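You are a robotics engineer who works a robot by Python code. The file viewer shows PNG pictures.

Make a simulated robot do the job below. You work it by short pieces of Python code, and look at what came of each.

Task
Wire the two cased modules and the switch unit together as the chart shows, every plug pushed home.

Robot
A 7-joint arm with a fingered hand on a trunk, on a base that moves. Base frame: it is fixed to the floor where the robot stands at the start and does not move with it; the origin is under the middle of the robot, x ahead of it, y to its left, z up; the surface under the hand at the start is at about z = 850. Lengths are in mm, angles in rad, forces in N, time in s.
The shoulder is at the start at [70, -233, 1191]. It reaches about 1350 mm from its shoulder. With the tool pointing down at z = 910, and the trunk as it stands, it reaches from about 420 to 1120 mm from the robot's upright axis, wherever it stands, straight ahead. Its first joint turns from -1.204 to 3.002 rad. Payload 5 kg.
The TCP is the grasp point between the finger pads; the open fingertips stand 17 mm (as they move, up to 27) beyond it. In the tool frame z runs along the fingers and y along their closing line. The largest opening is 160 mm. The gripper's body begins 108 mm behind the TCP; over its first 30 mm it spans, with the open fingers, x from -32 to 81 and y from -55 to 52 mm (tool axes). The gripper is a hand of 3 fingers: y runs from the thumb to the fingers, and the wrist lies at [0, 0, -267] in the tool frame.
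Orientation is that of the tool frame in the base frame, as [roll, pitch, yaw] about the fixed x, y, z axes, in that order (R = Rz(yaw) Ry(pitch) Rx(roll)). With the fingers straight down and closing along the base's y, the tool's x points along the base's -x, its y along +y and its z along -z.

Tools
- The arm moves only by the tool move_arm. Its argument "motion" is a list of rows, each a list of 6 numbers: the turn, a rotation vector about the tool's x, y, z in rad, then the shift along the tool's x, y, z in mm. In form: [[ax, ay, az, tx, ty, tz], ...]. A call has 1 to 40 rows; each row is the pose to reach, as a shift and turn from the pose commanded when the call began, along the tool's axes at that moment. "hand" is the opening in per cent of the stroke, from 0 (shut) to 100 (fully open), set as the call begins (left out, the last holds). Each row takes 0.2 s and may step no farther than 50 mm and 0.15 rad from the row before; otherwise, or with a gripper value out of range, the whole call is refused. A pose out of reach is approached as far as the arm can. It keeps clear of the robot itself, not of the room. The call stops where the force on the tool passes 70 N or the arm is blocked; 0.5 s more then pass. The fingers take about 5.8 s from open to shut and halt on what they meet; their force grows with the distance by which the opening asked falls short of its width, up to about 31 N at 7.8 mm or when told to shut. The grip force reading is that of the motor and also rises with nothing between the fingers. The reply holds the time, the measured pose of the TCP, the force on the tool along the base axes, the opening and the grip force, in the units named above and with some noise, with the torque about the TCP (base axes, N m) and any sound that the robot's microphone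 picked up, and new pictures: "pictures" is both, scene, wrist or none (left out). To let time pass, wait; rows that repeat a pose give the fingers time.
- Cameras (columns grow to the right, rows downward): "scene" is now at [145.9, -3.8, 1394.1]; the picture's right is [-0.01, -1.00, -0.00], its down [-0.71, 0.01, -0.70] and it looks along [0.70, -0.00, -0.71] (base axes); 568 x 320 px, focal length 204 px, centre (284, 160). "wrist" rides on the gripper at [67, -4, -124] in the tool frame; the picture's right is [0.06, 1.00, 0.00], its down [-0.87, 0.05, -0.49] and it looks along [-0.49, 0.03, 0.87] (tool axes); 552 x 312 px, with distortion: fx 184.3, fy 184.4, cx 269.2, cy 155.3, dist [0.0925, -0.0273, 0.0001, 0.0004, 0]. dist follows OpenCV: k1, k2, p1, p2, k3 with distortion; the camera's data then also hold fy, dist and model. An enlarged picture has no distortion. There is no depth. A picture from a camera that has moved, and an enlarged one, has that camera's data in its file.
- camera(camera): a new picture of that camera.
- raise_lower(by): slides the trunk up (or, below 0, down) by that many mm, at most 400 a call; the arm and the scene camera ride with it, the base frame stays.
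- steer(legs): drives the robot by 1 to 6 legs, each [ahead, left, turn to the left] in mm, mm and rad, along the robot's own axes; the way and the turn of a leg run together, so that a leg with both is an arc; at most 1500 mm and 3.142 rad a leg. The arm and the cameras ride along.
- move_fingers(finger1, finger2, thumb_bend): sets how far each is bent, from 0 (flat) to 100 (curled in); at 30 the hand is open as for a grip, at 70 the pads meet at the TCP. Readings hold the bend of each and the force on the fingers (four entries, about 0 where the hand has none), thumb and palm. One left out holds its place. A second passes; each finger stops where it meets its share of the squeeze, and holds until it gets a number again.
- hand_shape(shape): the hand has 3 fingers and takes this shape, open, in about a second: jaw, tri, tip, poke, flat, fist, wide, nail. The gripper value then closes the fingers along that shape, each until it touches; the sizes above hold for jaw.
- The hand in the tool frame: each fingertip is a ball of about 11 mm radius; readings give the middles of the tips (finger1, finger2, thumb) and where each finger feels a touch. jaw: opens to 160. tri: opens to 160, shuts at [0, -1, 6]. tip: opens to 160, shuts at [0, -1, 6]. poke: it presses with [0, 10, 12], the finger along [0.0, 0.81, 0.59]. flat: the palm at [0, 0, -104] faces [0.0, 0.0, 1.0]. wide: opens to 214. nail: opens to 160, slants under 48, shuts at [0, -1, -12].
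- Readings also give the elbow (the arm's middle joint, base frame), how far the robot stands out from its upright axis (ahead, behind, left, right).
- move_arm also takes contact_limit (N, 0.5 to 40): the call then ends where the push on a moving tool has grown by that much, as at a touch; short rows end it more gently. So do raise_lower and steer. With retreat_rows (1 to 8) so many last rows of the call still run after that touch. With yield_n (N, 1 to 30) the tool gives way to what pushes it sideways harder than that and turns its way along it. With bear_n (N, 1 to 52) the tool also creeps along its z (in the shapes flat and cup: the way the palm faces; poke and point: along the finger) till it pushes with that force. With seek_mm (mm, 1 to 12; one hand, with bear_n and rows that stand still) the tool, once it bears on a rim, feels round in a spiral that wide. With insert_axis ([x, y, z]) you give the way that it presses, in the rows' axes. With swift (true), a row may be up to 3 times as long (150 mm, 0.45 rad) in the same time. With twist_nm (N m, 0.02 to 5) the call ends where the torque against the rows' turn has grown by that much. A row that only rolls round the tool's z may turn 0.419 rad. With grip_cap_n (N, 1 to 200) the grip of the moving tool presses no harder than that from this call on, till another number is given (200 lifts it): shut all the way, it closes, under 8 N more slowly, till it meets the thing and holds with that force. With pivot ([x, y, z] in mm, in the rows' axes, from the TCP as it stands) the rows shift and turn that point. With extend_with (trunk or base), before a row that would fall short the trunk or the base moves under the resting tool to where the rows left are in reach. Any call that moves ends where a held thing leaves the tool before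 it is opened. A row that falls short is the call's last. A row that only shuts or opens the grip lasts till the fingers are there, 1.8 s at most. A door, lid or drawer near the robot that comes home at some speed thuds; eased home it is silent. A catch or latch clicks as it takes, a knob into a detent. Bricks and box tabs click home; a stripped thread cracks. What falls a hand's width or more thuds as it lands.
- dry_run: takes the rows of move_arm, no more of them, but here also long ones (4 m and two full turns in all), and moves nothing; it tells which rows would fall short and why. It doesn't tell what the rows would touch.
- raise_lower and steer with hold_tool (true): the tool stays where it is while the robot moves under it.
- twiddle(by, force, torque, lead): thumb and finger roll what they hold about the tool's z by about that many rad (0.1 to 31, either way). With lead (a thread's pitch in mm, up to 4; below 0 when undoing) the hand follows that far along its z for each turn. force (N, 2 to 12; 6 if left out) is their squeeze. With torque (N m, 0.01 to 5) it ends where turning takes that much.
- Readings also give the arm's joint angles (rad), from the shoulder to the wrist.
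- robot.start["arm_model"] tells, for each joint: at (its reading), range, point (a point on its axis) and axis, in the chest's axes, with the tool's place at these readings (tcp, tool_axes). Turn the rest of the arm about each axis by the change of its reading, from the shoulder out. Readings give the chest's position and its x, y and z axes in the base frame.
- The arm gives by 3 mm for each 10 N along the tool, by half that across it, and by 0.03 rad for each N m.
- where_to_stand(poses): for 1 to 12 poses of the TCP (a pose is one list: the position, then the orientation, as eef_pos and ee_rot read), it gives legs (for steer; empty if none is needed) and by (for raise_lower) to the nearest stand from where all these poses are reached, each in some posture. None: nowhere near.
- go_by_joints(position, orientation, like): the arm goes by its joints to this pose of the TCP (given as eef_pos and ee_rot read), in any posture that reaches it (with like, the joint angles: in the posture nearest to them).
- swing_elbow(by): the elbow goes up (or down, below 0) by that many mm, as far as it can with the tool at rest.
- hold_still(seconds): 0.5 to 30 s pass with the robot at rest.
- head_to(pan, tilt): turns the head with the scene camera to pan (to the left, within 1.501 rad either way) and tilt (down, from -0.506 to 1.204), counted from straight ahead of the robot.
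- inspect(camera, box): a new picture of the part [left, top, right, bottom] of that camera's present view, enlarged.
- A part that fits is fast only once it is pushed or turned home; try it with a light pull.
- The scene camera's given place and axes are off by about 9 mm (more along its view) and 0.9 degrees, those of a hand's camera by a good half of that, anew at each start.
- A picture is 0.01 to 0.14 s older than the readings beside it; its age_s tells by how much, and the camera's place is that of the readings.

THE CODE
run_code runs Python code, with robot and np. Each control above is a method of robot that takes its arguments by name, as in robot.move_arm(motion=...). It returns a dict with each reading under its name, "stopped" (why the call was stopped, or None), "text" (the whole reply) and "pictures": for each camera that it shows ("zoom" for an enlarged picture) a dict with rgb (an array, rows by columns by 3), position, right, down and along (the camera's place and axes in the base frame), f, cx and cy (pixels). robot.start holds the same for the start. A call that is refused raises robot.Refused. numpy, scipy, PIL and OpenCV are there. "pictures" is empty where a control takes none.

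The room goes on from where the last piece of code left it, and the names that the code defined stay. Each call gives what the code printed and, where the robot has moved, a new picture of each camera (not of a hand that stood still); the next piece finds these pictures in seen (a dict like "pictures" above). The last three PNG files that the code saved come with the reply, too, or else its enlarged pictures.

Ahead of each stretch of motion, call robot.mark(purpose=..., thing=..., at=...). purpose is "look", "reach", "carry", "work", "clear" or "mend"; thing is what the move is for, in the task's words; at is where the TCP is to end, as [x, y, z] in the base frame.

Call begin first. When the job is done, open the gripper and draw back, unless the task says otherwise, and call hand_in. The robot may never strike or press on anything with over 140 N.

Request:
begin()

```text
The code runs in /workdir/runs/start0.
time_s: 0.0
eef_pos: [676.6, 8.7, 1225.8]
ee_rot: [3.141, -0.004, -3.141]
force: [0.6, 0.5, 0.5]
ft_torque: [-0.01, -0.02, -0.01]
finger_gap: 159.9
grasp_force: 0.1
shape: jaw
bend: [30.0, 30.0, 30.0]
finger forces: [0.0, 0.1, 0.1, 0.1, 0.1, 0.0]
fingertips: [[13.9, 90.4, 7.3], [-15.1, 90.1, 7.4], [0.2, -92.3, 4.7]]
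joint angles: [2.368, 0.314, -1.843, 1.728, -1.461, 0.74, 1.349]
elbow: [455.6, -370.3, 1573.5]
trunk travel left (down, up): [-581.0, 359.0]
robot x, y, heading: [0.8, 2.2, -0.003]
stands out: [737.0, 280.0, 280.0, 457.0]
chest position: [4.4, -2.4, 1191.3]
chest axes: [[1.0, 0.0, -0.0042], [0.0, 1.0, 0.0024], [0.0042, -0.0024, 1.0]]
head pan, tilt: [-0.005, 0.791]
at 0 s; pictures: scene, wrist
```

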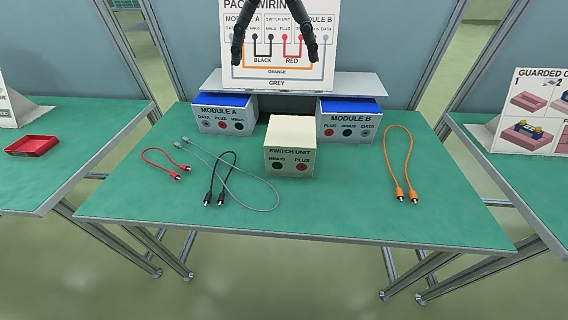

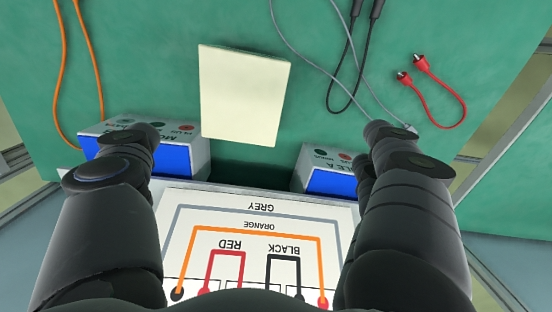

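```python
import json, pickle
from PIL import Image
print({k:(v if k!='pictures' else None) for k,v in robot.start.items()})
for k,p in robot.start['pictures'].items():
    print(k,{a:b for a,b in p.items() if a!='rgb'})
def insp(cam,box,name=None):
    r=robot.inspect(camera=cam,box=box)
    p=r['pictures']['zoom']
    if name: Image.fromarray(p['rgb']).save(name)
    return p
p=insp('scene',[200,0,360,100],'a.png'); print(p['rgb'].shape,{a:b for a,b in p.items() if a!='rgb'})
p=insp('scene',[180,80,400,190],'b.png')
p=insp('wrist',[140,170,380,312],'c.png')
```

```text
{'stopped': None, 'text': 'time_s: 0.0\neef_pos: [676.6, 8.7, 1225.8]\nee_rot: [3.141, -0.004, -3.141]\nforce: [0.6, 0.5, 0.5]\nft_torque: [-0.01, -0.02, -0.01]\nfinger_gap: 159.9\ngrasp_force: 0.1\nshape: jaw\nbend: [30.0, 30.0, 30.0]\nfinger forces: [0.0, 0.1, 0.1, 0.1, 0.1, 0.0]\nfingertips: [[13.9, 90.4, 7.3], [-15.1, 90.1, 7.4], [0.2, -92.3, 4.7]]\njoint angles: [2.368, 0.314, -1.843, 1.728, -1.461, 0.74, 1.349]\nelbow: [455.6, -370.3, 1573.5]\ntrunk travel left (down, up): [-581.0, 359.0]\nrobot x, y, heading: [0.8, 2.2, -0.003]\nstands out: [737.0, 280.0, 280.0, 457.0]\nchest position: [4.4, -2.4, 1191.3]\nchest axes: [[1.0, 0.0, -0.0042], [0.0, 1.0, 0.0024], [0.0042, -0.0024, 1.0]]\nhead pan, tilt: [-0.005, 0.791]', 'time_s': 0.0, 'eef_pos': [676.6, 8.7, 1225.8], 'ee_rot': [3.141, -0.004, -3.141], 'force': [0.6, 0.5, 0.5], 'ft_torque': [-0.01, -0.02, -0.01], 'finger_gap': 159.9, 'grasp_force': 0.1, 'shape': 'jaw', 'bend': [30.0, 30.0, 30.0], 'finger forces': [0.0, 0.1, 0.1, 0.1, 0.1, 0.0], 'fingertips': [[13.9, 90.4, 7.3], [-15.1, 90.1, 7.4], [0.2, -92.3, 4.7]], 'joint angles': [2.368, 0.314, -1.843, 1.728, -1.461, 0.74, 1.349], 'elbow': [455.6, -370.3, 1573.5], 'trunk travel left (down, up)': [-581.0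, 359.0], 'robot x, y, heading': [0.8, 2.2, -0.003], 'stands out': [737.0, 280.0, 280.0, 457.0], 'chest position': [4.4, -2.4, 1191.3], 'chest axes': [[1.0, 0.0, -0.0042], [0.0, 1.0, 0.0024], [0.0042, -0.0024, 1.0]], 'head pan, tilt': [-0.005, 0.791], 'pictures': None, 'arm_model': {'at': [2.36894, 0.31346, -1.84254, 1.72788, -1.46067, 0.73985, 1.34966], 'range': [[-1.15192, 2.96706], [-0.40143, 2.56563], [-2.56563, 2.56563], [0.03491, 2.51327], [-1.46608, 1.46608], [-2.00713, 2.00713], [-3.00197, 3.00197]], 'point': [[65.0, -142.5, 1.2], [65.0, -230.4, 1.4], [176.4, -282.1, 116.7], [451.4, -368.2, 386.8], [601.8, 30.1, 377.4], [664.3, 15.9, 308.4], [664.7, 15.7, 253.4]], 'axis': [[0.0, -1.0, 0.0024], [0.719, -0.0017, -0.695], [0.6612, -0.3068, 0.6846], [-0.6351, 0.257, 0.7285], [0.7155, -0.1597, 0.6801], [0.2196, 0.9756, -0.0019], [0.0074, -0.0037, -1.0]], 'slides': [False, False, False, False, False, False, False], 'tcp': [666.3, 14.9, 41.6], 'tool_axes': [[-1.0, 0.0002, -0.0074], [0.0003, 1.0, -0.0037], [0.0074, -0.0037, -1.0]]}}
scene {'position': array([ 145.9,   -3.8, 1394.1]), 'right': array([-0.0059, -1.    , -0.0023]), 'down': array([-0.7136,  0.0058, -0.7006]), 'along': array([ 0.7006, -0.0024, -0.7136]), 'f': 203.6, 'cx': 284.0, 'cy': 160.0, 'age_s': 0.034}
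wrist {'position': array([ 611.2,    5.7, 1350.8]), 'right': array([-0.0611,  0.9982,  0.0027]), 'down': array([0.8697, 0.052 , 0.4909]), 'along': array([ 0.4898,  0.0323, -0.8712]), 'f': 184.3, 'cx': 269.2, 'cy': 155.3, 'fy': 184.4, 'dist': array([ 0.0925, -0.0273,  0.0001,  0.0004,  0.    ]), 'model': 'radial', 'age_s': 0.035}
(320, 568, 3) {'position': array([ 145.9,   -3.8, 1394.1]), 'right': array([-0.0059, -1.    , -0.0023]), 'down': array([-0.7136,  0.0058, -0.7006]), 'along': array([ 0.7006, -0.0024, -0.7136]), 'f': 651.5, 'cx': 296.8, 'cy': 512.0, 'age_s': 0.034}
at 0 s; pictures: a.png, b.png, c.png
```

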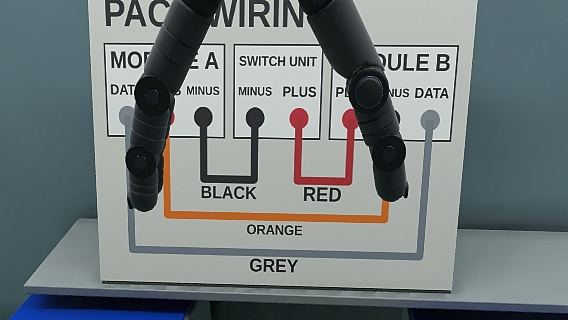

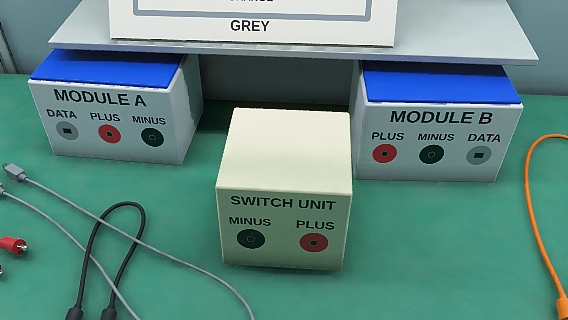

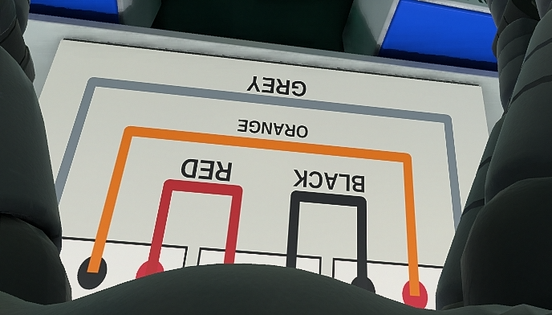

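```python
def big(p,name,s=2):
    im=Image.fromarray(p['rgb']); im=im.resize((im.width*s,im.height*s),Image.LANCZOS); im.save(name)
Z={}
Z['left']=insp('scene',[135,125,245,187]); big(Z['left'],'a.png')
Z['black']=insp('scene',[180,160,290,222]); big(Z['black'],'b.png')
Z['orange']=insp('scene',[360,160,455,213]); big(Z['orange'],'c.png')
```

```text
at 0 s; pictures: a.png, b.png, c.png
```

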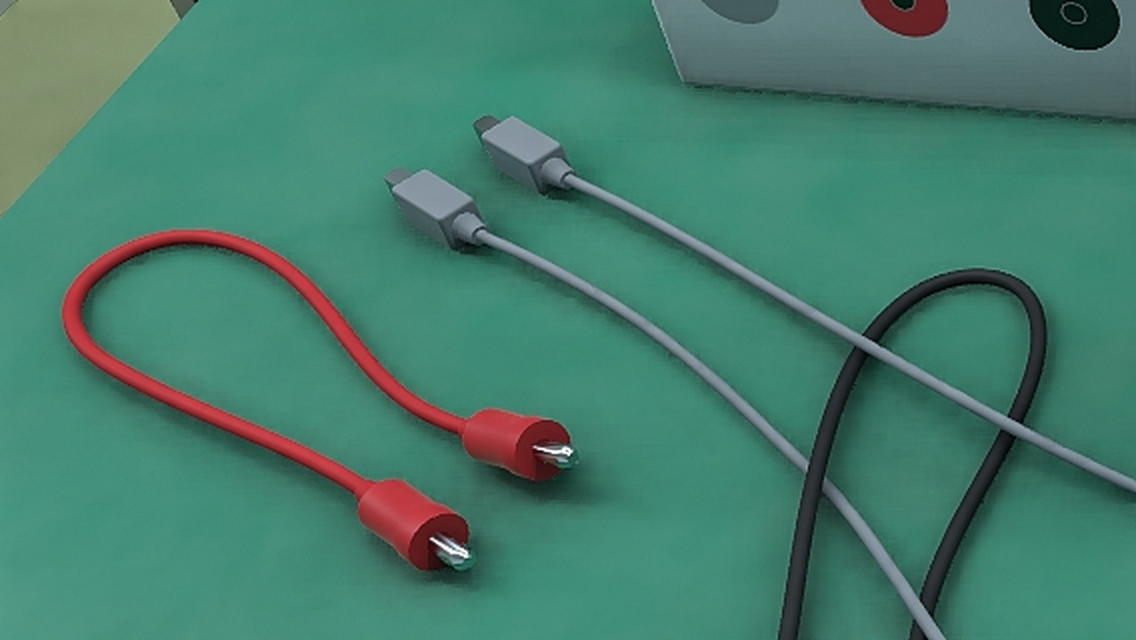

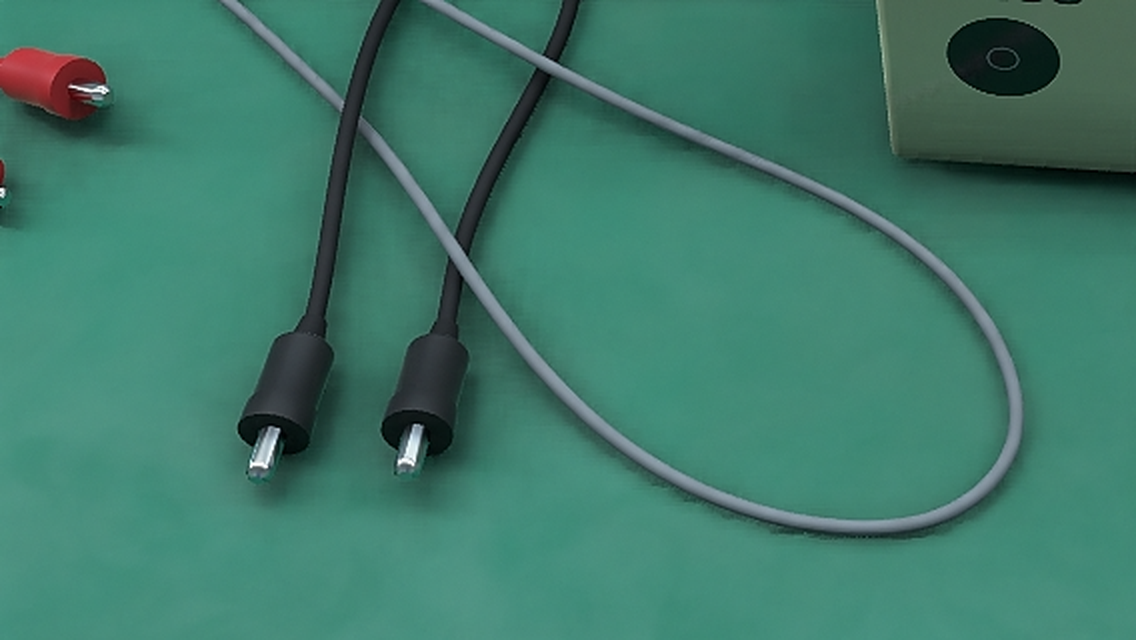

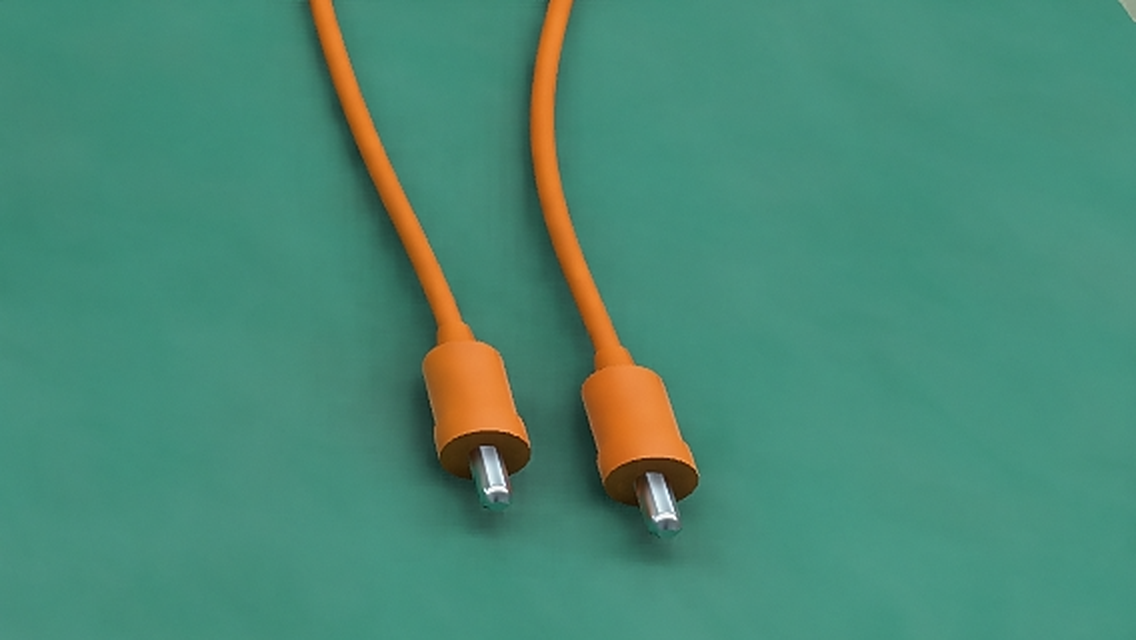

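```python
Z['A']=insp('scene',[180,90,275,143]); big(Z['A'],'a.png')
Z['S']=insp('scene',[240,125,335,183]); big(Z['S'],'b.png')
Z['B']=insp('scene',[305,95,400,148]); big(Z['B'],'c.png')
for k in Z: print(k,Z[k]['f'],Z[k]['cx'],Z[k]['cy'])
```

```text
left 1050.8 769.2 180.6
black 1050.8 536.9 0.0
orange 1217.2 -454.4 1.6
A 1217.2 621.8 420.1
S 1123.2 264.7 193.1
B 1217.2 -125.6 390.2
at 0 s; pictures: a.png, b.png, c.png
```

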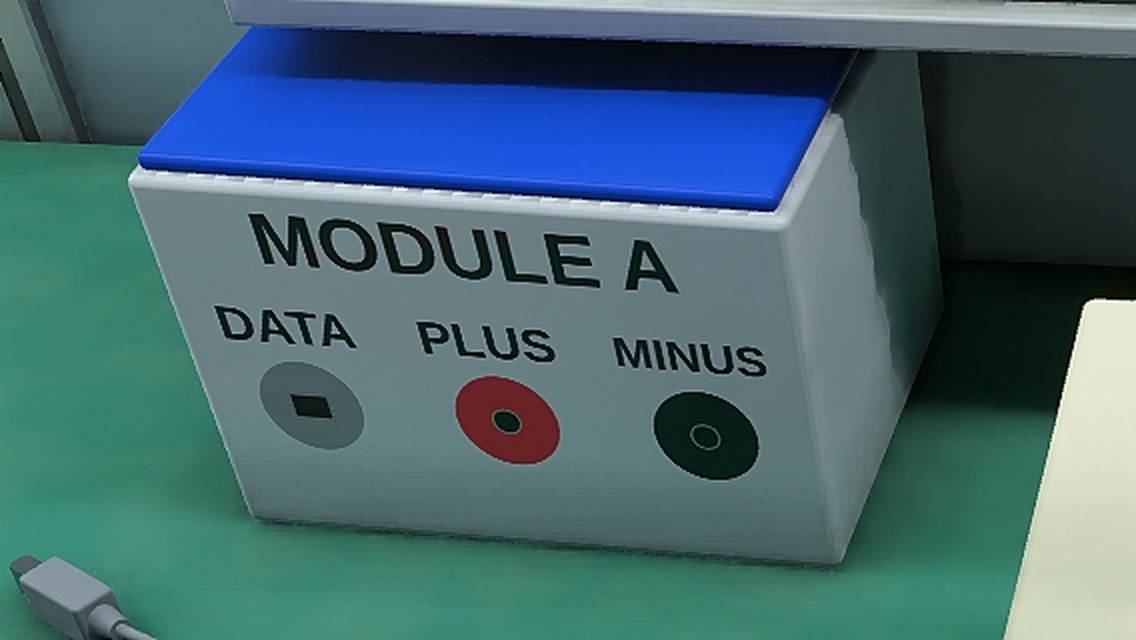

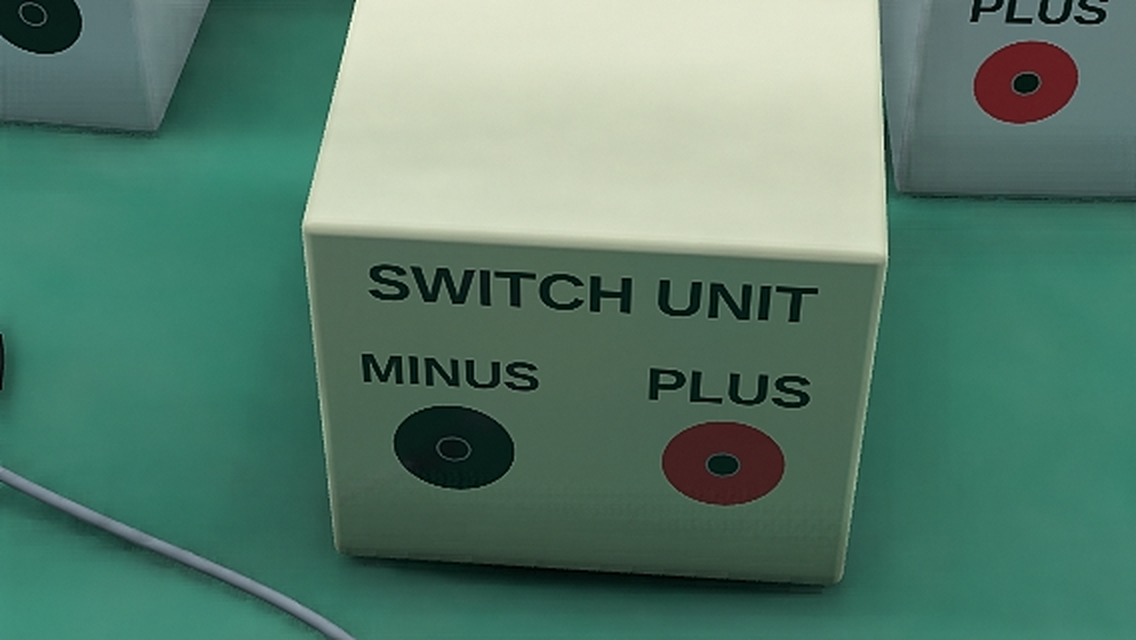

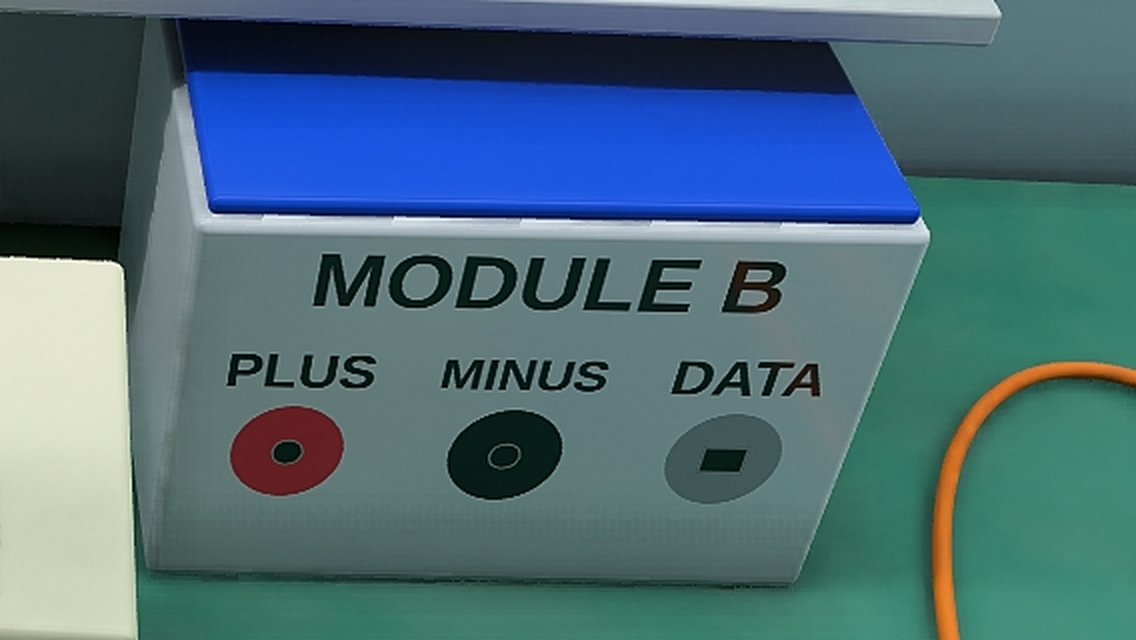

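```python
def ray(p,u,v,s=2):
    # u,v in picture enlarged s times
    u=u/s; v=v/s
    d=np.array(p['along'])+np.array(p['right'])*(u-p['cx'])/p['f']+np.array(p['down'])*(v-p['cy'])/p.get('fy',p['f'])
    return np.array(p['position'],float), d/np.linalg.norm(d)
def onz(p,u,v,z,s=2):
    o,d=ray(p,u,v,s); return o+d*(z-o[2])/d[2]
def onplane(p,u,v,P0,n,s=2):
    o,d=ray(p,u,v,s); return o+d*np.dot(np.array(P0)-o,n)/np.dot(d,n)
def proj(p,X,s=2):
    d=np.array(X,float)-p['position']; z=d@p['along']
    return np.array([(p['cx']+p['f']*(d@p['right'])/z)*s,(p['cy']+p.get('fy',p['f'])*(d@p['down'])/z)*s])
np.set_printoptions(precision=1,suppress=True)
for k,(a,b,socks) in {'A':((252,517),(842,565),[(311,406),(507,421),(705,436),(130,180),(785,225)]),'S':((337,553),(842,584),[(453,448),(723,464),(304,230),(886,262)]),'B':((147,570),(795,584),[(287,452),(504,456),(722,461),(200,228),(928,236)])}.items():
    P=onz(Z[k],*a,850);Q=onz(Z[k],*b,850)
    t=(Q-P)/np.linalg.norm(Q-P); n=np.cross(t,[0,0,1])
    print(k,P,Q,np.linalg.norm(Q-P),np.degrees(np.arctan2(-n[1],-n[0])))
    for s in socks: print('   ',onplane(Z[k],*s,P,n))
for k,pts in {'left':[(570,457),(545,450),(470,432),(462,557),(440,540),(372,492),(482,125),(555,170),(395,178),(465,222)],'black':[(260,470),(273,430),(305,345),(406,466),(418,428),(441,347)],'orange':[(495,500),(484,450),(462,360),(664,527),(652,478),(624,385)]}.items():
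    print(k,[onz(Z[k],*p,862) for p in pts])
Z['w1']=insp('wrist',[370,30,490,150]); big(Z['w1'],'a.png')
Z['w2']=insp('wrist',[180,20,400,200]); big(Z['w2'],'b.png')
Z['w3']=insp('wrist',[60,90,220,190]); big(Z['w3'],'c.png')
```

```text
A [846.4 351.1 850. ] [817.2 135.1 850. ] 217.89542867292062 -7.695976035772975
    [841.4 314.3 901.7]
    [832.  244.9 901.7]
    [822.7 176.  901.8]
    [846.3 350.3 986. ]
    [817.4 136.7 986. ]
S [606.6  55.7 850. ] [ 592.7 -102.7  850. ] 159.03561319102056 -5.010067723688923
    [603.3  17.5 902.1]
    [596.2 -62.7 902. ]
    [606.6  56.1 986.2]
    [ 592.8 -101.4  985.8]
B [ 779.8 -142.4  850. ] [ 770.7 -361.5  850. ] 219.27216956858234 -2.394920662664622
    [ 778.2 -182.   901.7]
    [ 775.2 -252.2  901.8]
    [ 772.3 -322.5  901.6]
    [ 779.8 -142.9  985.6]
    [ 770.8 -359.5  987.4]
left [array([625.3, 324. , 862. ]), array([628.6, 333.6, 862. ]), array([637.2, 362.1, 862. ]), array([581.8, 345.4, 862. ]), array([589.1, 355.1, 862. ]), array([610.1, 385.4, 862. ]), array([804. , 415.7, 862. ]), array([776. , 377.6, 862. ]), array([771.7, 438.3, 862. ]), array([745.8, 402. , 862. ])]
black [array([478.4, 232.5, 862. ]), array([492. , 232.3, 862. ]), array([522.3, 230.4, 862. ]), array([479.4, 190.3, 862. ]), array([492.4, 189.5, 862. ]), array([521.3, 188.6, 862. ])]
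orange [array([ 488. , -362.2,  862. ]), array([ 503.1, -365.6,  862. ]), array([ 531.6, -371.3,  862. ]), array([ 479.8, -401.6,  862. ]), array([ 494.3, -405.1,  862. ]), array([ 523.2, -410.9,  862. ])]
at 0 s; pictures: a.png, b.png, c.png
```

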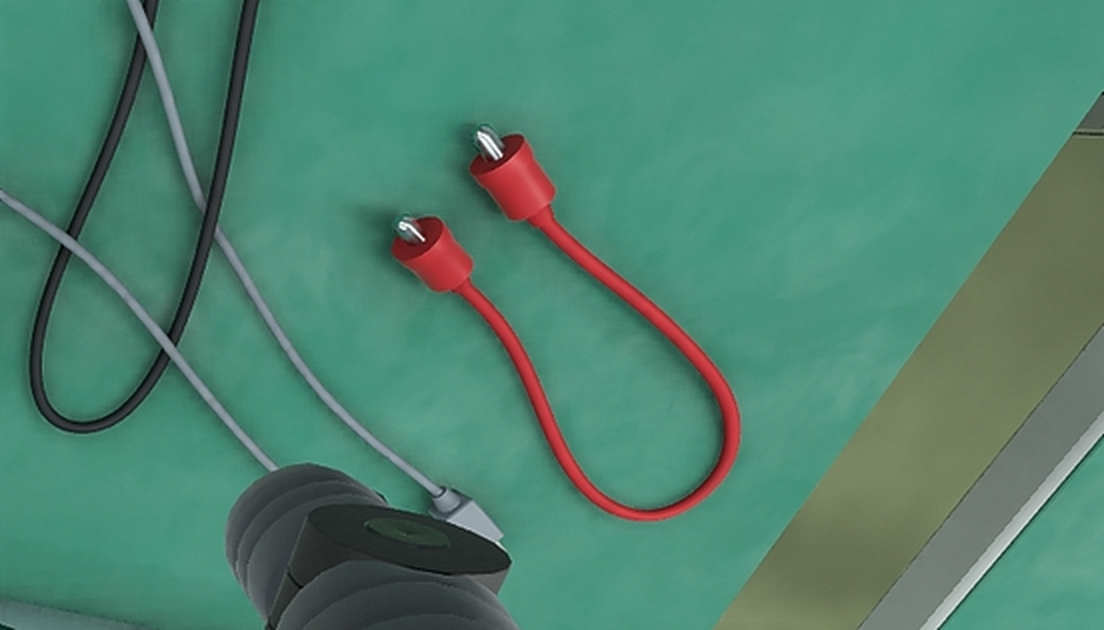

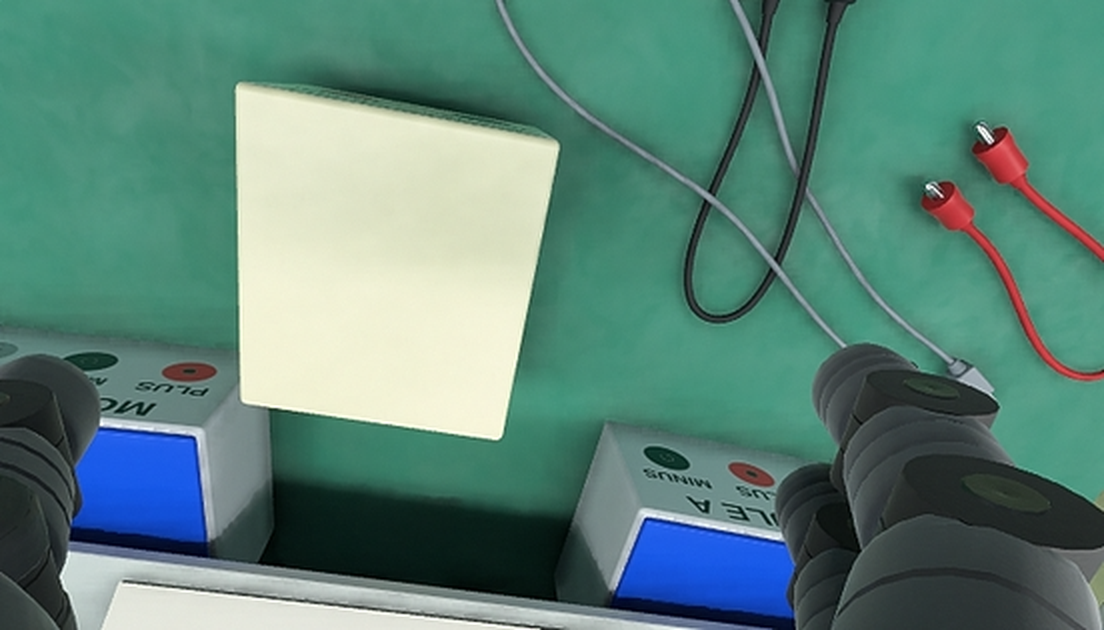

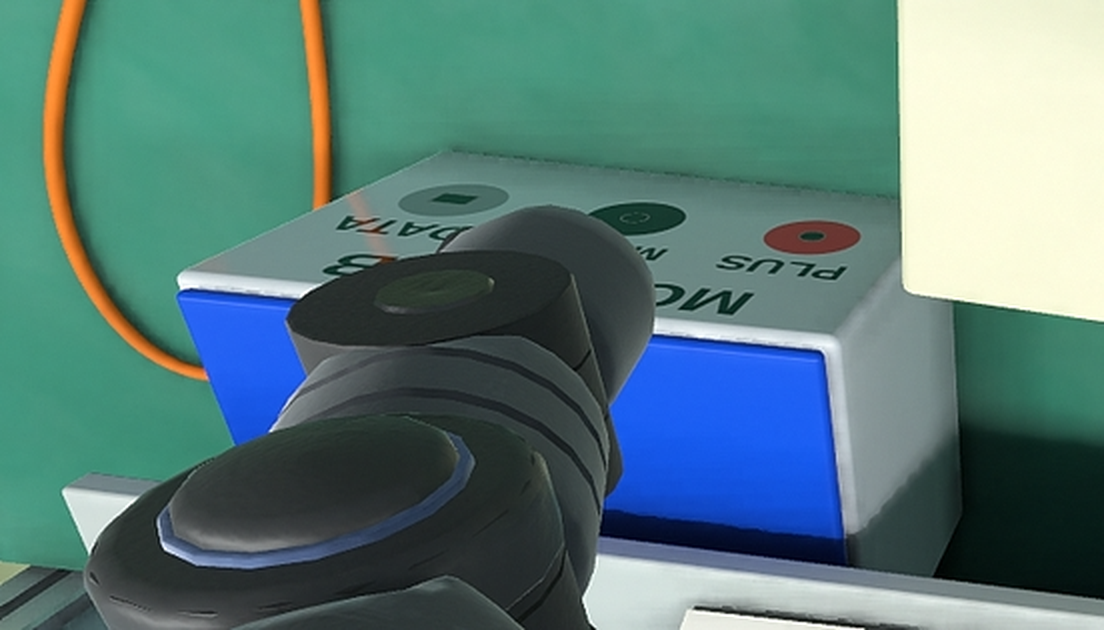

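```python
def tri(*obs):
    A=np.zeros((3,3));b=np.zeros(3);R=[]
    for p,u,v in obs:
        o,d=ray(p,u,v);M=np.eye(3)-np.outer(d,d);A+=M;b+=M@o;R.append((M,o))
    X=np.linalg.solve(A,b)
    return X,[round(float(np.linalg.norm(M@(X-o))),1) for M,o in R]
print('A-',tri((Z['A'],705,436),(Z['w2'],667,458)))
print('A+',tri((Z['A'],507,421),(Z['w2'],751,474)))
print('B+',tri((Z['B'],287,452),(Z['w3'],812,236)))
print('B-',tri((Z['B'],504,456),(Z['w3'],634,217)))
print('Bd',tri((Z['B'],722,461),(Z['w3'],453,199)))
print('Stl',tri((Z['S'],304,226),(Z['w2'],558,144)))
print('Str',tri((Z['S'],886,258),(Z['w2'],237,85)))
print('red tip',tri((Z['left'],572,457),(Z['w1'],402,220)),tri((Z['left'],464,557),(Z['w1'],481,130)))
Z['g']=insp('scene',[165,130,205,153]); big(Z['g'],'a.png')
Z['h']=insp('scene',[205,0,345,79]); big(Z['h'],'b.png')
Z['all']=insp('scene',[120,50,440,230]); big(Z['all'],'c.png')
print(Z['g']['f'])
```

```text
A- (array([862.8, 180.9, 870.7]), [6.1, 6.1])
A+ (array([875.9, 255.6, 867.6]), [5.9, 5.9])
B+ (array([ 800.8, -192.9,  886.6]), [5.2, 5.2])
B- (array([ 795.9, -264.2,  888.5]), [4.7, 4.7])
Bd (array([ 792.3, -335.9,  888.9]), [4.4, 4.4])
Stl (array([631.1,  53.3, 965.7]), [5.8, 5.8])
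Str (array([ 614.2, -110.3,  969.5]), [4.7, 4.7])
red tip (array([647.3, 334.8, 835.2]), [4.3, 4.3]) (array([608.2, 361.9, 827.1]), [4.7, 4.7])
2832.5
at 0 s; pictures: a.png, b.png, c.png
```

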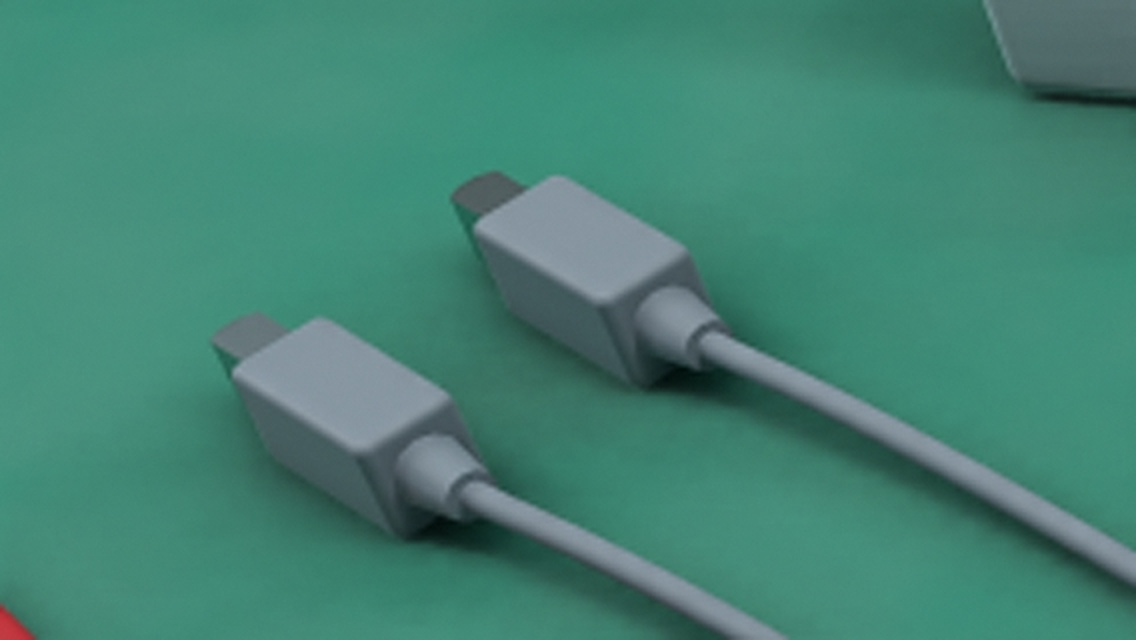

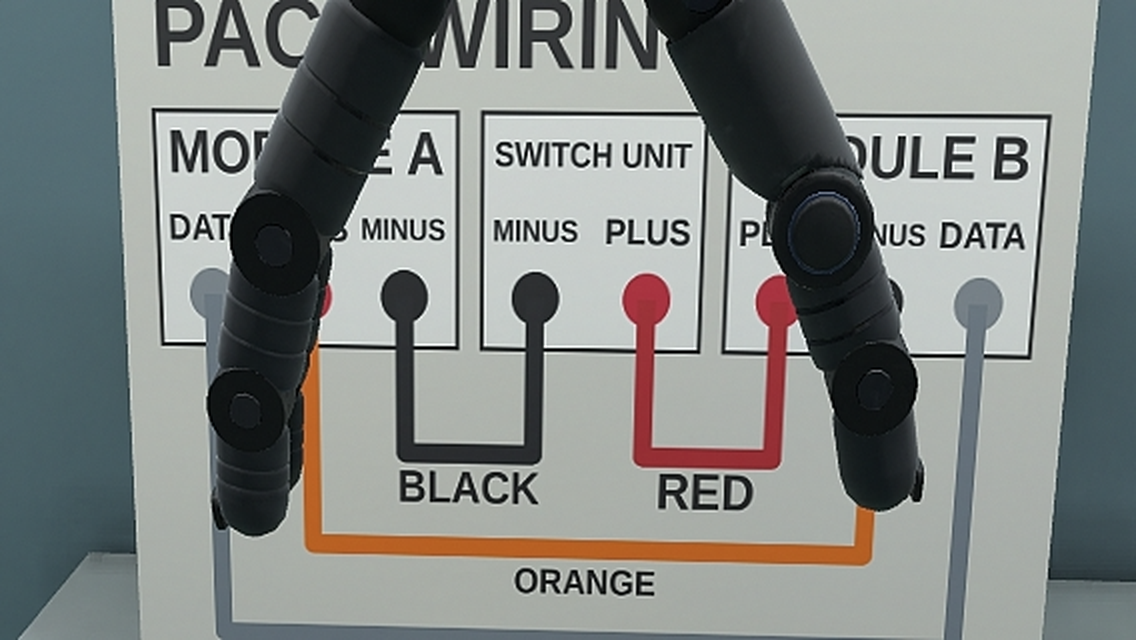

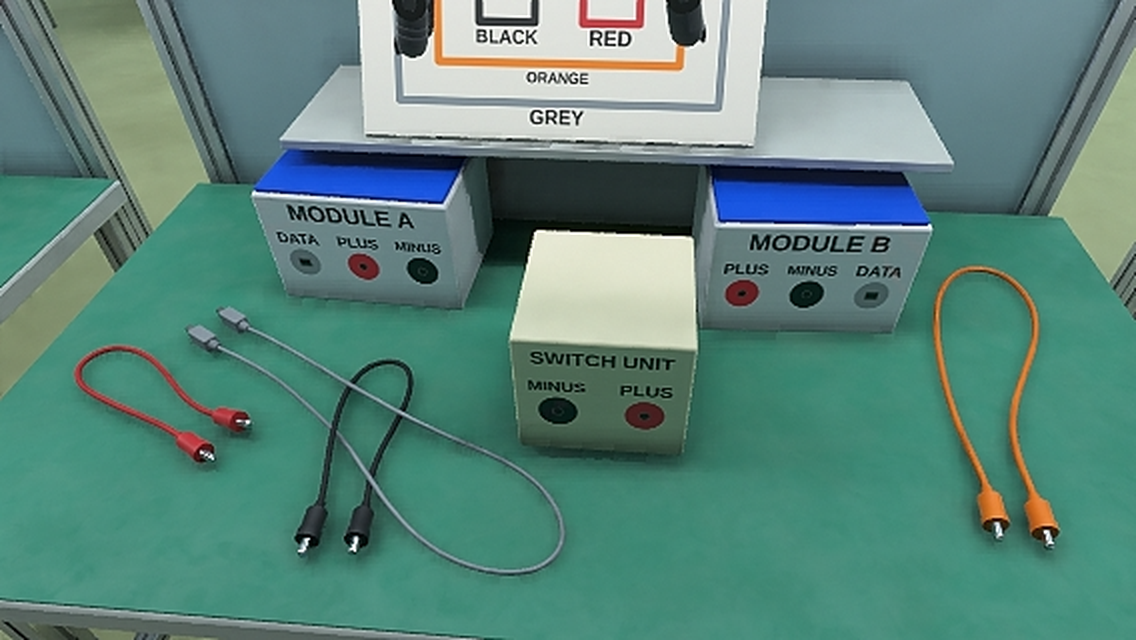

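```python
robot.mark(purpose='look',thing='chart',at=robot.start['eef_pos'])
r=robot.head_to(pan=0.0,tilt=0.62)
print(r['text'])
Z['top']=insp('scene',[170,0,390,140]); big(Z['top'],'a.png')
print({a:b for a,b in r['pictures']['scene'].items() if a!='rgb'})
```

```text
time_s: 1.1
eef_pos: [676.9, 8.5, 1225.6]
ee_rot: [3.141, -0.004, -3.141]
force: [0.8, -0.4, -0.8]
ft_torque: [-0.02, 0.01, -0.01]
finger_gap: 159.9
grasp_force: 0.1
shape: jaw
bend: [30.0, 30.0, 30.0]
finger forces: [0.0, 0.0, 0.0, 0.0, 0.1, 0.0]
fingertips: [[13.9, 90.4, 7.3], [-15.1, 90.1, 7.4], [0.2, -92.3, 4.7]]
joint angles: [2.368, 0.314, -1.843, 1.728, -1.461, 0.74, 1.349]
elbow: [455.6, -370.3, 1573.5]
trunk travel left (down, up): [-581.0, 359.0]
robot x, y, heading: [0.8, 2.2, -0.003]
stands out: [738.0, 280.0, 280.0, 458.0]
chest position: [4.4, -2.4, 1191.3]
chest axes: [[1.0, 0.0, -0.0042], [0.0, 1.0, 0.0024], [0.0042, -0.0024, 1.0]]
head pan, tilt: [-0.002, 0.621]
{'position': array([ 154. ,   -3.5, 1410. ]), 'right': array([-0., -1., -0.]), 'down': array([-0.6,  0. , -0.8]), 'along': array([ 0.8,  0. , -0.6]), 'f': 203.6, 'cx': 284.0, 'cy': 160.0, 'age_s': 0.043}
at 1 s; pictures: scene, wrist, a.png
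```

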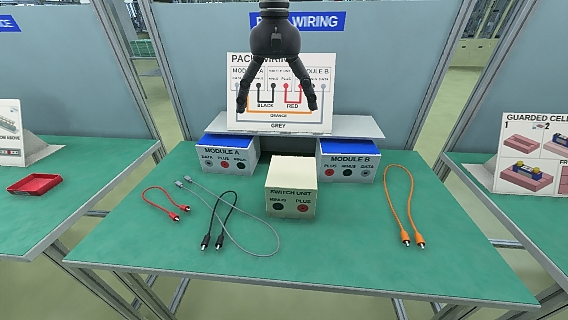

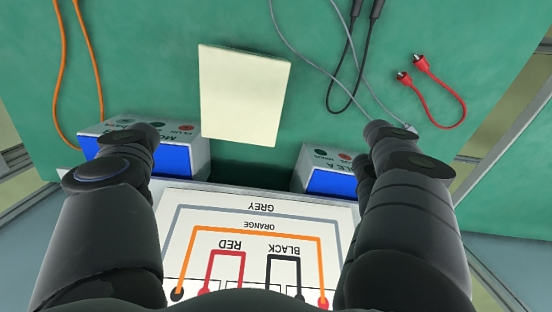

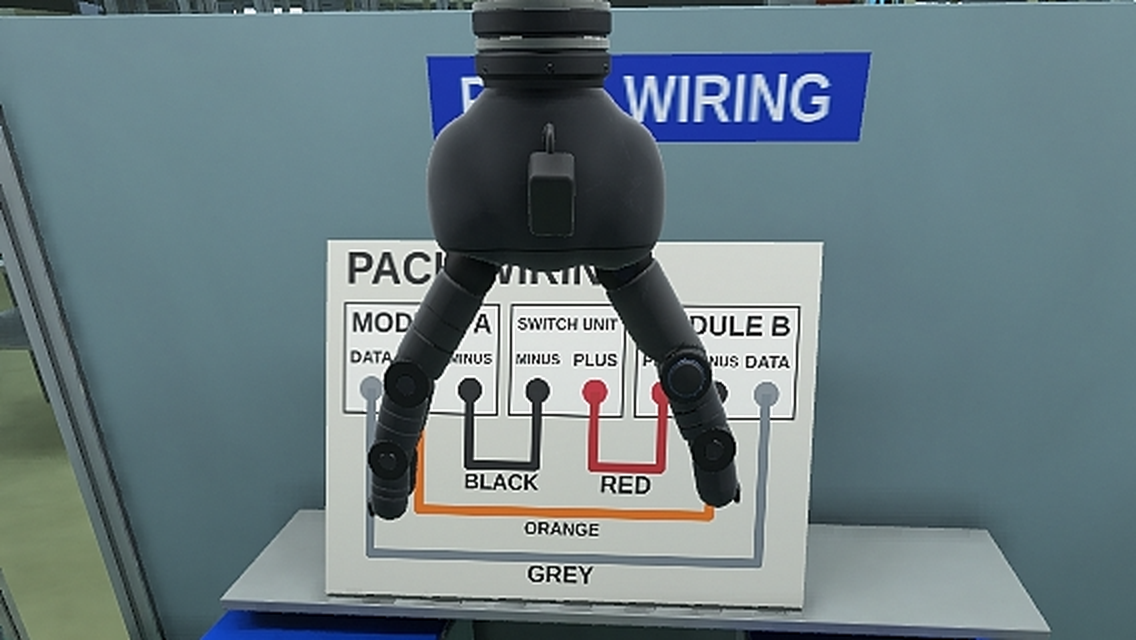

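```python
import cv2
from scipy.spatial.transform import Rotation as Rot, Slerp
from scipy.optimize import least_squares
from scipy import ndimage as ndi
np.set_printoptions(precision=2,suppress=True,linewidth=160)
CAL={'scene':np.zeros(6),'wrist':np.zeros(6)}
def corr(p,cam=None,c=None):
    cam=cam or p['cam']
    c=CAL[cam] if c is None else c
    R=np.array([p['right'],p['down'],p['along']],float).T
    U,_,Vt=np.linalg.svd(R);R=U@Vt
    R2=R@Rot.from_rotvec(c[:3]).as_matrix()
    q=dict(p); q['position']=np.array(p['position'])+R@c[3:]; q['right'],q['down'],q['along']=R2.T
    return q
def projN(p,X):
    d=np.array(X,float)-p['position']; z=d@p['along']
    return np.stack([p['cx']+p['f']*(d@p['right'])/z,p['cy']+p.get('fy',p['f'])*(d@p['down'])/z],-1)
def projD(p,X):
    d=np.array(X,float)-p['position']; z=d@p['along']; x=(d@p['right'])/z; y=(d@p['down'])/z
    if 'dist' in p and p['dist'] is not None:
        r2=np.minimum(x*x+y*y,3.0); k=1+p['dist'][0]*r2+p['dist'][1]*r2*r2; x=x*k;y=y*k
    return np.stack([p['cx']+p['f']*x,p['cy']+p.get('fy',p['f'])*y],-1),z
SOCK={'Ad':[841.4,314.3,901.7],'Ap':[832,244.9,901.7],'Am':[822.7,176,901.8],'Sm':[603.3,17.5,902.1],'Sp':[596.2,-62.7,902],'Bp':[778.2,-182,901.7],'Bm':[775.2,-252.2,901.8],'Bd':[772.3,-322.5,901.6]}
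SOCK={k:np.array(v) for k,v in SOCK.items()}
YAW={'A':np.radians(-7.7),'S':np.radians(-5.0),'B':np.radians(-2.4)}
def view(cam):
    p=robot.camera(camera=cam)['pictures'][cam]; p['cam']=cam; return p
def zoom_at(cam,X,half=45,base=None,minw=92):
    base=base or view(cam)
    (u,v),z=projD(corr(base),X)
    H,W=base['rgb'].shape[:2]
    if z<20 or not(0<u<W and 0<v<H): return None
    h=max(2*half*base['f']/z,minw*H/W); h=min(h,H); w=h*W/H
    l=int(np.clip(u-w/2,0,W-w)); t=int(np.clip(v-h/2,0,H-h))
    p=insp(cam,[l,t,int(min(W,l+w)),int(min(H,t+h))]); p['cam']=cam
    return p
def rectify(p,C,e1,e2,half,res):
    q=corr(p)
    hx,hy=(half,half) if np.isscalar(half) else half
    a=np.arange(-hx,hx+1e-6,res); b=np.arange(-hy,hy+1e-6,res)
    A,B=np.meshgrid(a,b); X=np.array(C)+A[...,None]*np.array(e1)+B[...,None]*np.array(e2)
    uv=(projN(q,X)-0.5).astype(np.float32)
    return cv2.remap(p['rgb'],uv[...,0],uv[...,1],cv2.INTER_CUBIC)
def fit_ring(p,k,R0=18.0,search=14):
    y=YAW[k[0]]; e1=np.array([np.sin(y),-np.cos(y),0]); e2=np.array([0,0,-1.]); res=0.25; half=36
    im=rectify(p,SOCK[k],e1,e2,half,res); f=np.log(im.astype(float)+15)
    f=ndi.gaussian_filter(f,(1.5,1.5,0)); gy,gx=np.gradient(f,axis=(0,1))
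    th=np.linspace(0,2*np.pi,120,endpoint=False); cs,sn=np.cos(th),np.sin(th); c0=half/res
    g=np.arange(-search,search+.1,0.5)/res; best=(-1,)
    CX,CY=np.meshgrid(g+c0,g+c0)
    for R in (R0-.8,R0,R0+.8):
        xi=np.rint(CX[...,None]+R/res*cs).astype(int); yi=np.rint(CY[...,None]+R/res*sn).astype(int)
        s=np.minimum(np.linalg.norm(gx[yi,xi]*cs[:,None]+gy[yi,xi]*sn[:,None],axis=-1),0.03).sum(-1)
        i=np.unravel_index(s.argmax(),s.shape)
        if s[i]>best[0]: best=(s[i],CX[i],CY[i],R/res)
    _,cx,cy,R=best
    rr=R+np.arange(-7,7.01,0.25); xs=cx+cs[:,None]*rr; ys=cy+sn[:,None]*rr
    pr=np.stack([ndi.map_coordinates(f[...,c],[ys,xs],order=3) for c in range(3)],-1)
    pr=np.exp(pr)
    gr=np.linalg.norm(np.gradient(pr,axis=1),axis=-1); j=gr.argmax(1); ok=(j>0)&(j<len(rr)-1)
    re=rr[j]
    M=np.stack([np.ones_like(th),cs,sn,np.cos(2*th),np.sin(2*th)],1)
    sol=least_squares(lambda x:np.r_[(M@x-re)[ok],x[3:]*1.0],[R,0,0,0,0],loss='cauchy',f_scale=0.5).x
    inl=ok&(abs(M@sol-re)<1.0)
    X=SOCK[k]+e1*(cx+sol[1]-c0)*res+e2*(cy+sol[2]-c0)*res
    vis=im.copy()
    for a,b in zip((cx+cs*re)[inl],(cy+sn*re)[inl]): cv2.circle(vis,(int(round(a)),int(round(b))),1,(255,255,0),-1)
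    cv2.drawMarker(vis,(int(round(cx+sol[1])),int(round(cy+sol[2]))),(0,255,255),cv2.MARKER_CROSS,12)
    cv2.putText(vis,f"{k} {p['cam'][0]} {inl.mean():.2f} r{sol[0]*res:.1f}",(3,16),0,0.55,(255,255,255),1)
    return projN(corr(p),X),inl.mean(),sol[0]*res,X,vis
def sheet(ims,name,n=4):
    if not ims: return
    h=max(i.shape[0] for i in ims); w=max(i.shape[1] for i in ims); n=min(n,len(ims)); m=(len(ims)+n-1)//n
    S=np.zeros((h*m,w*n,3),np.uint8)
    for i,im in enumerate(ims): S[i//n*h:i//n*h+im.shape[0],i%n*w:i%n*w+im.shape[1]]=im
    Image.fromarray(S).save(name)
OBS=[]
def light(p): return {a:b for a,b in p.items() if a!='rgb'}
def observe(cam,keys,tag,minq=0.7):
    base=view(cam); V=[]
    for k in keys:
        y=YAW[k[0]]; d=SOCK[k]-base['position']
        if (d@[np.cos(y),np.sin(y),0])/np.linalg.norm(d)<0.2: continue
        p=zoom_at(cam,SOCK[k],40,base)
        if p is None: continue
        uv,q,R,X,vis=fit_ring(p,k); V.append(vis)
        print(tag,cam,k,'q %.2f R %.2f'%(q,R),X-SOCK[k])
        if q>=minq: OBS.append(dict(p=light(p),k=k,uv=uv,tag=tag,q=q))
    return V
V=[]
for k in SOCK:
    p=Z[k[0]]; p['cam']='scene'; uv,q,R,X,vis=fit_ring(p,k); print(k,q,R,X-SOCK[k]); OBS.append(dict(p=light(p),k=k,uv=uv,tag='s0',q=q))
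V+=observe('scene',SOCK,'s1'); V+=observe('wrist',['Ap','Am','Bp','Bm','Bd'],'w0')
sheet(V,'a.png',5)
def clen(pts):
    P=np.array([onz(Z['all'],u,v,853) for u,v in pts]); return np.linalg.norm(np.diff(P,axis=0),axis=1).sum(),P
print('red',clen([(178,436),(130,412),(90,394),(78,375),(90,355),(120,347),(150,357),(175,385),(195,406),(214,414)])[0])
print('black',clen([(320,503),(328,450),(340,400),(360,372),(390,361),(409,372),(406,405),(380,455),(365,503)]))
print('grey',clen([(220,349),(280,380),(330,427),(380,492),(420,543),(470,568),(520,572),(555,555),(562,520),(540,485),(500,459),(450,438),(400,413),(330,374),(250,331)]))
print('orange',clen([(985,487),(960,425),(944,360),(937,310),(950,278),(980,268),(1015,282),(1034,320),(1028,365),(1014,420),(1018,460),(1035,498)]))
```

```text
Ad 0.9833333333333333 18.0877670592842 [-0.06 -0.42 -0.06]
Ap 0.9583333333333334 18.136603862280058 [-0.03 -0.23 -0.07]
Am 1.0 18.228396138126527 [-0.07 -0.48 -0.24]
Sm 0.95 18.314906341017384 [-0.03 -0.32 -0.15]
Sp 0.975 18.29514645285674 [-0.01 -0.12 -0.07]
Bp 1.0 18.28293722449637 [0.   0.02 0.08]
Bm 0.9833333333333333 18.339235657349267 [-0.01 -0.19  0.2 ]
Bd 1.0 18.254763635122004 [-0.01 -0.23  0.5 ]
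s1 scene Ad q 0.99 R 18.07 [-0.21 -1.59 -3.24]
s1 scene Ap q 1.00 R 18.14 [-0.19 -1.41 -3.21]
s1 scene Am q 0.76 R 18.18 [-0.21 -1.54 -3.38]
s1 scene Sm q 1.00 R 18.31 [-0.11 -1.28 -3.39]
s1 scene Sp q 1.00 R 18.29 [-0.1  -1.09 -3.43]
s1 scene Bp q 0.91 R 18.25 [-0.05 -1.08 -3.12]
s1 scene Bm q 0.72 R 18.30 [-0.06 -1.42 -3.1 ]
s1 scene Bd q 1.00 R 18.24 [-0.06 -1.49 -2.75]
w0 wrist Ap q 0.21 R 17.89 [ 0.88  6.47 14.7 ]
w0 wrist Am q 0.26 R 17.00 [-0.91 -6.76 -9.56]
w0 wrist Bp q 0.22 R 17.37 [ 0.57 13.53 11.03]
w0 wrist Bm q 0.22 R 17.96 [ 0.59 13.96 10.24]
w0 wrist Bd q 0.26 R 18.59 [0.23 5.46 9.56]
red 407.4582455674152
black (np.float64(410.7824303668868), array([[536.03, 234.2 , 853.  ],
       [598.77, 241.99, 853.  ],
       [666.11, 245.74, 853.  ],
       [707.8 , 233.73, 853.  ],
       [724.88, 204.5 , 853.  ],
       [707.36, 180.87, 853.  ],
       [658.41, 176.03, 853.  ],
       [592.1 , 190.2 , 853.  ],
       [535.72, 193.15, 853.  ]]))
grey (np.float64(981.8766834328301), array([[746.03, 397.65, 853.  ],
       [696.21, 316.56, 853.  ],
       [628.69, 247.18, 853.  ],
       [547.98, 181.82, 853.  ],
       [492.95, 136.58, 853.  ],
       [468.04,  90.53, 853.  ],
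       [463.93,  48.01, 853.  ],
       [480.13,  18.87, 853.  ],
       [515.9 ,  13.35, 853.  ],
       [554.89,  34.36, 853.  ],
       [586.24,  73.88, 853.  ],
       [613.22, 125.19, 853.  ],
       [647.23, 180.3 , 853.  ],
       [704.97, 265.37, 853.  ],
       [776.44, 373.85, 853.  ]]))
orange (np.float64(779.2914968981256), array([[ 549.44, -378.12,  853.  ],
       [ 626.35, -383.57,  853.  ],
       [ 721.42, -401.47,  853.  ],
       [ 807.31, -423.88,  853.  ],
       [ 869.31, -461.68,  853.  ],
       [ 889.71, -506.84,  853.  ],
       [ 860.48, -538.45,  853.  ],
       [ 788.14, -529.68,  853.  ],
       [ 712.74, -489.65,  853.  ],
       [ 632.65, -440.39,  853.  ],
       [ 581.15, -422.34,  853.  ],
       [ 536.66, -418.83,  853.  ]]))
at 1 s; pictures: a.png
```

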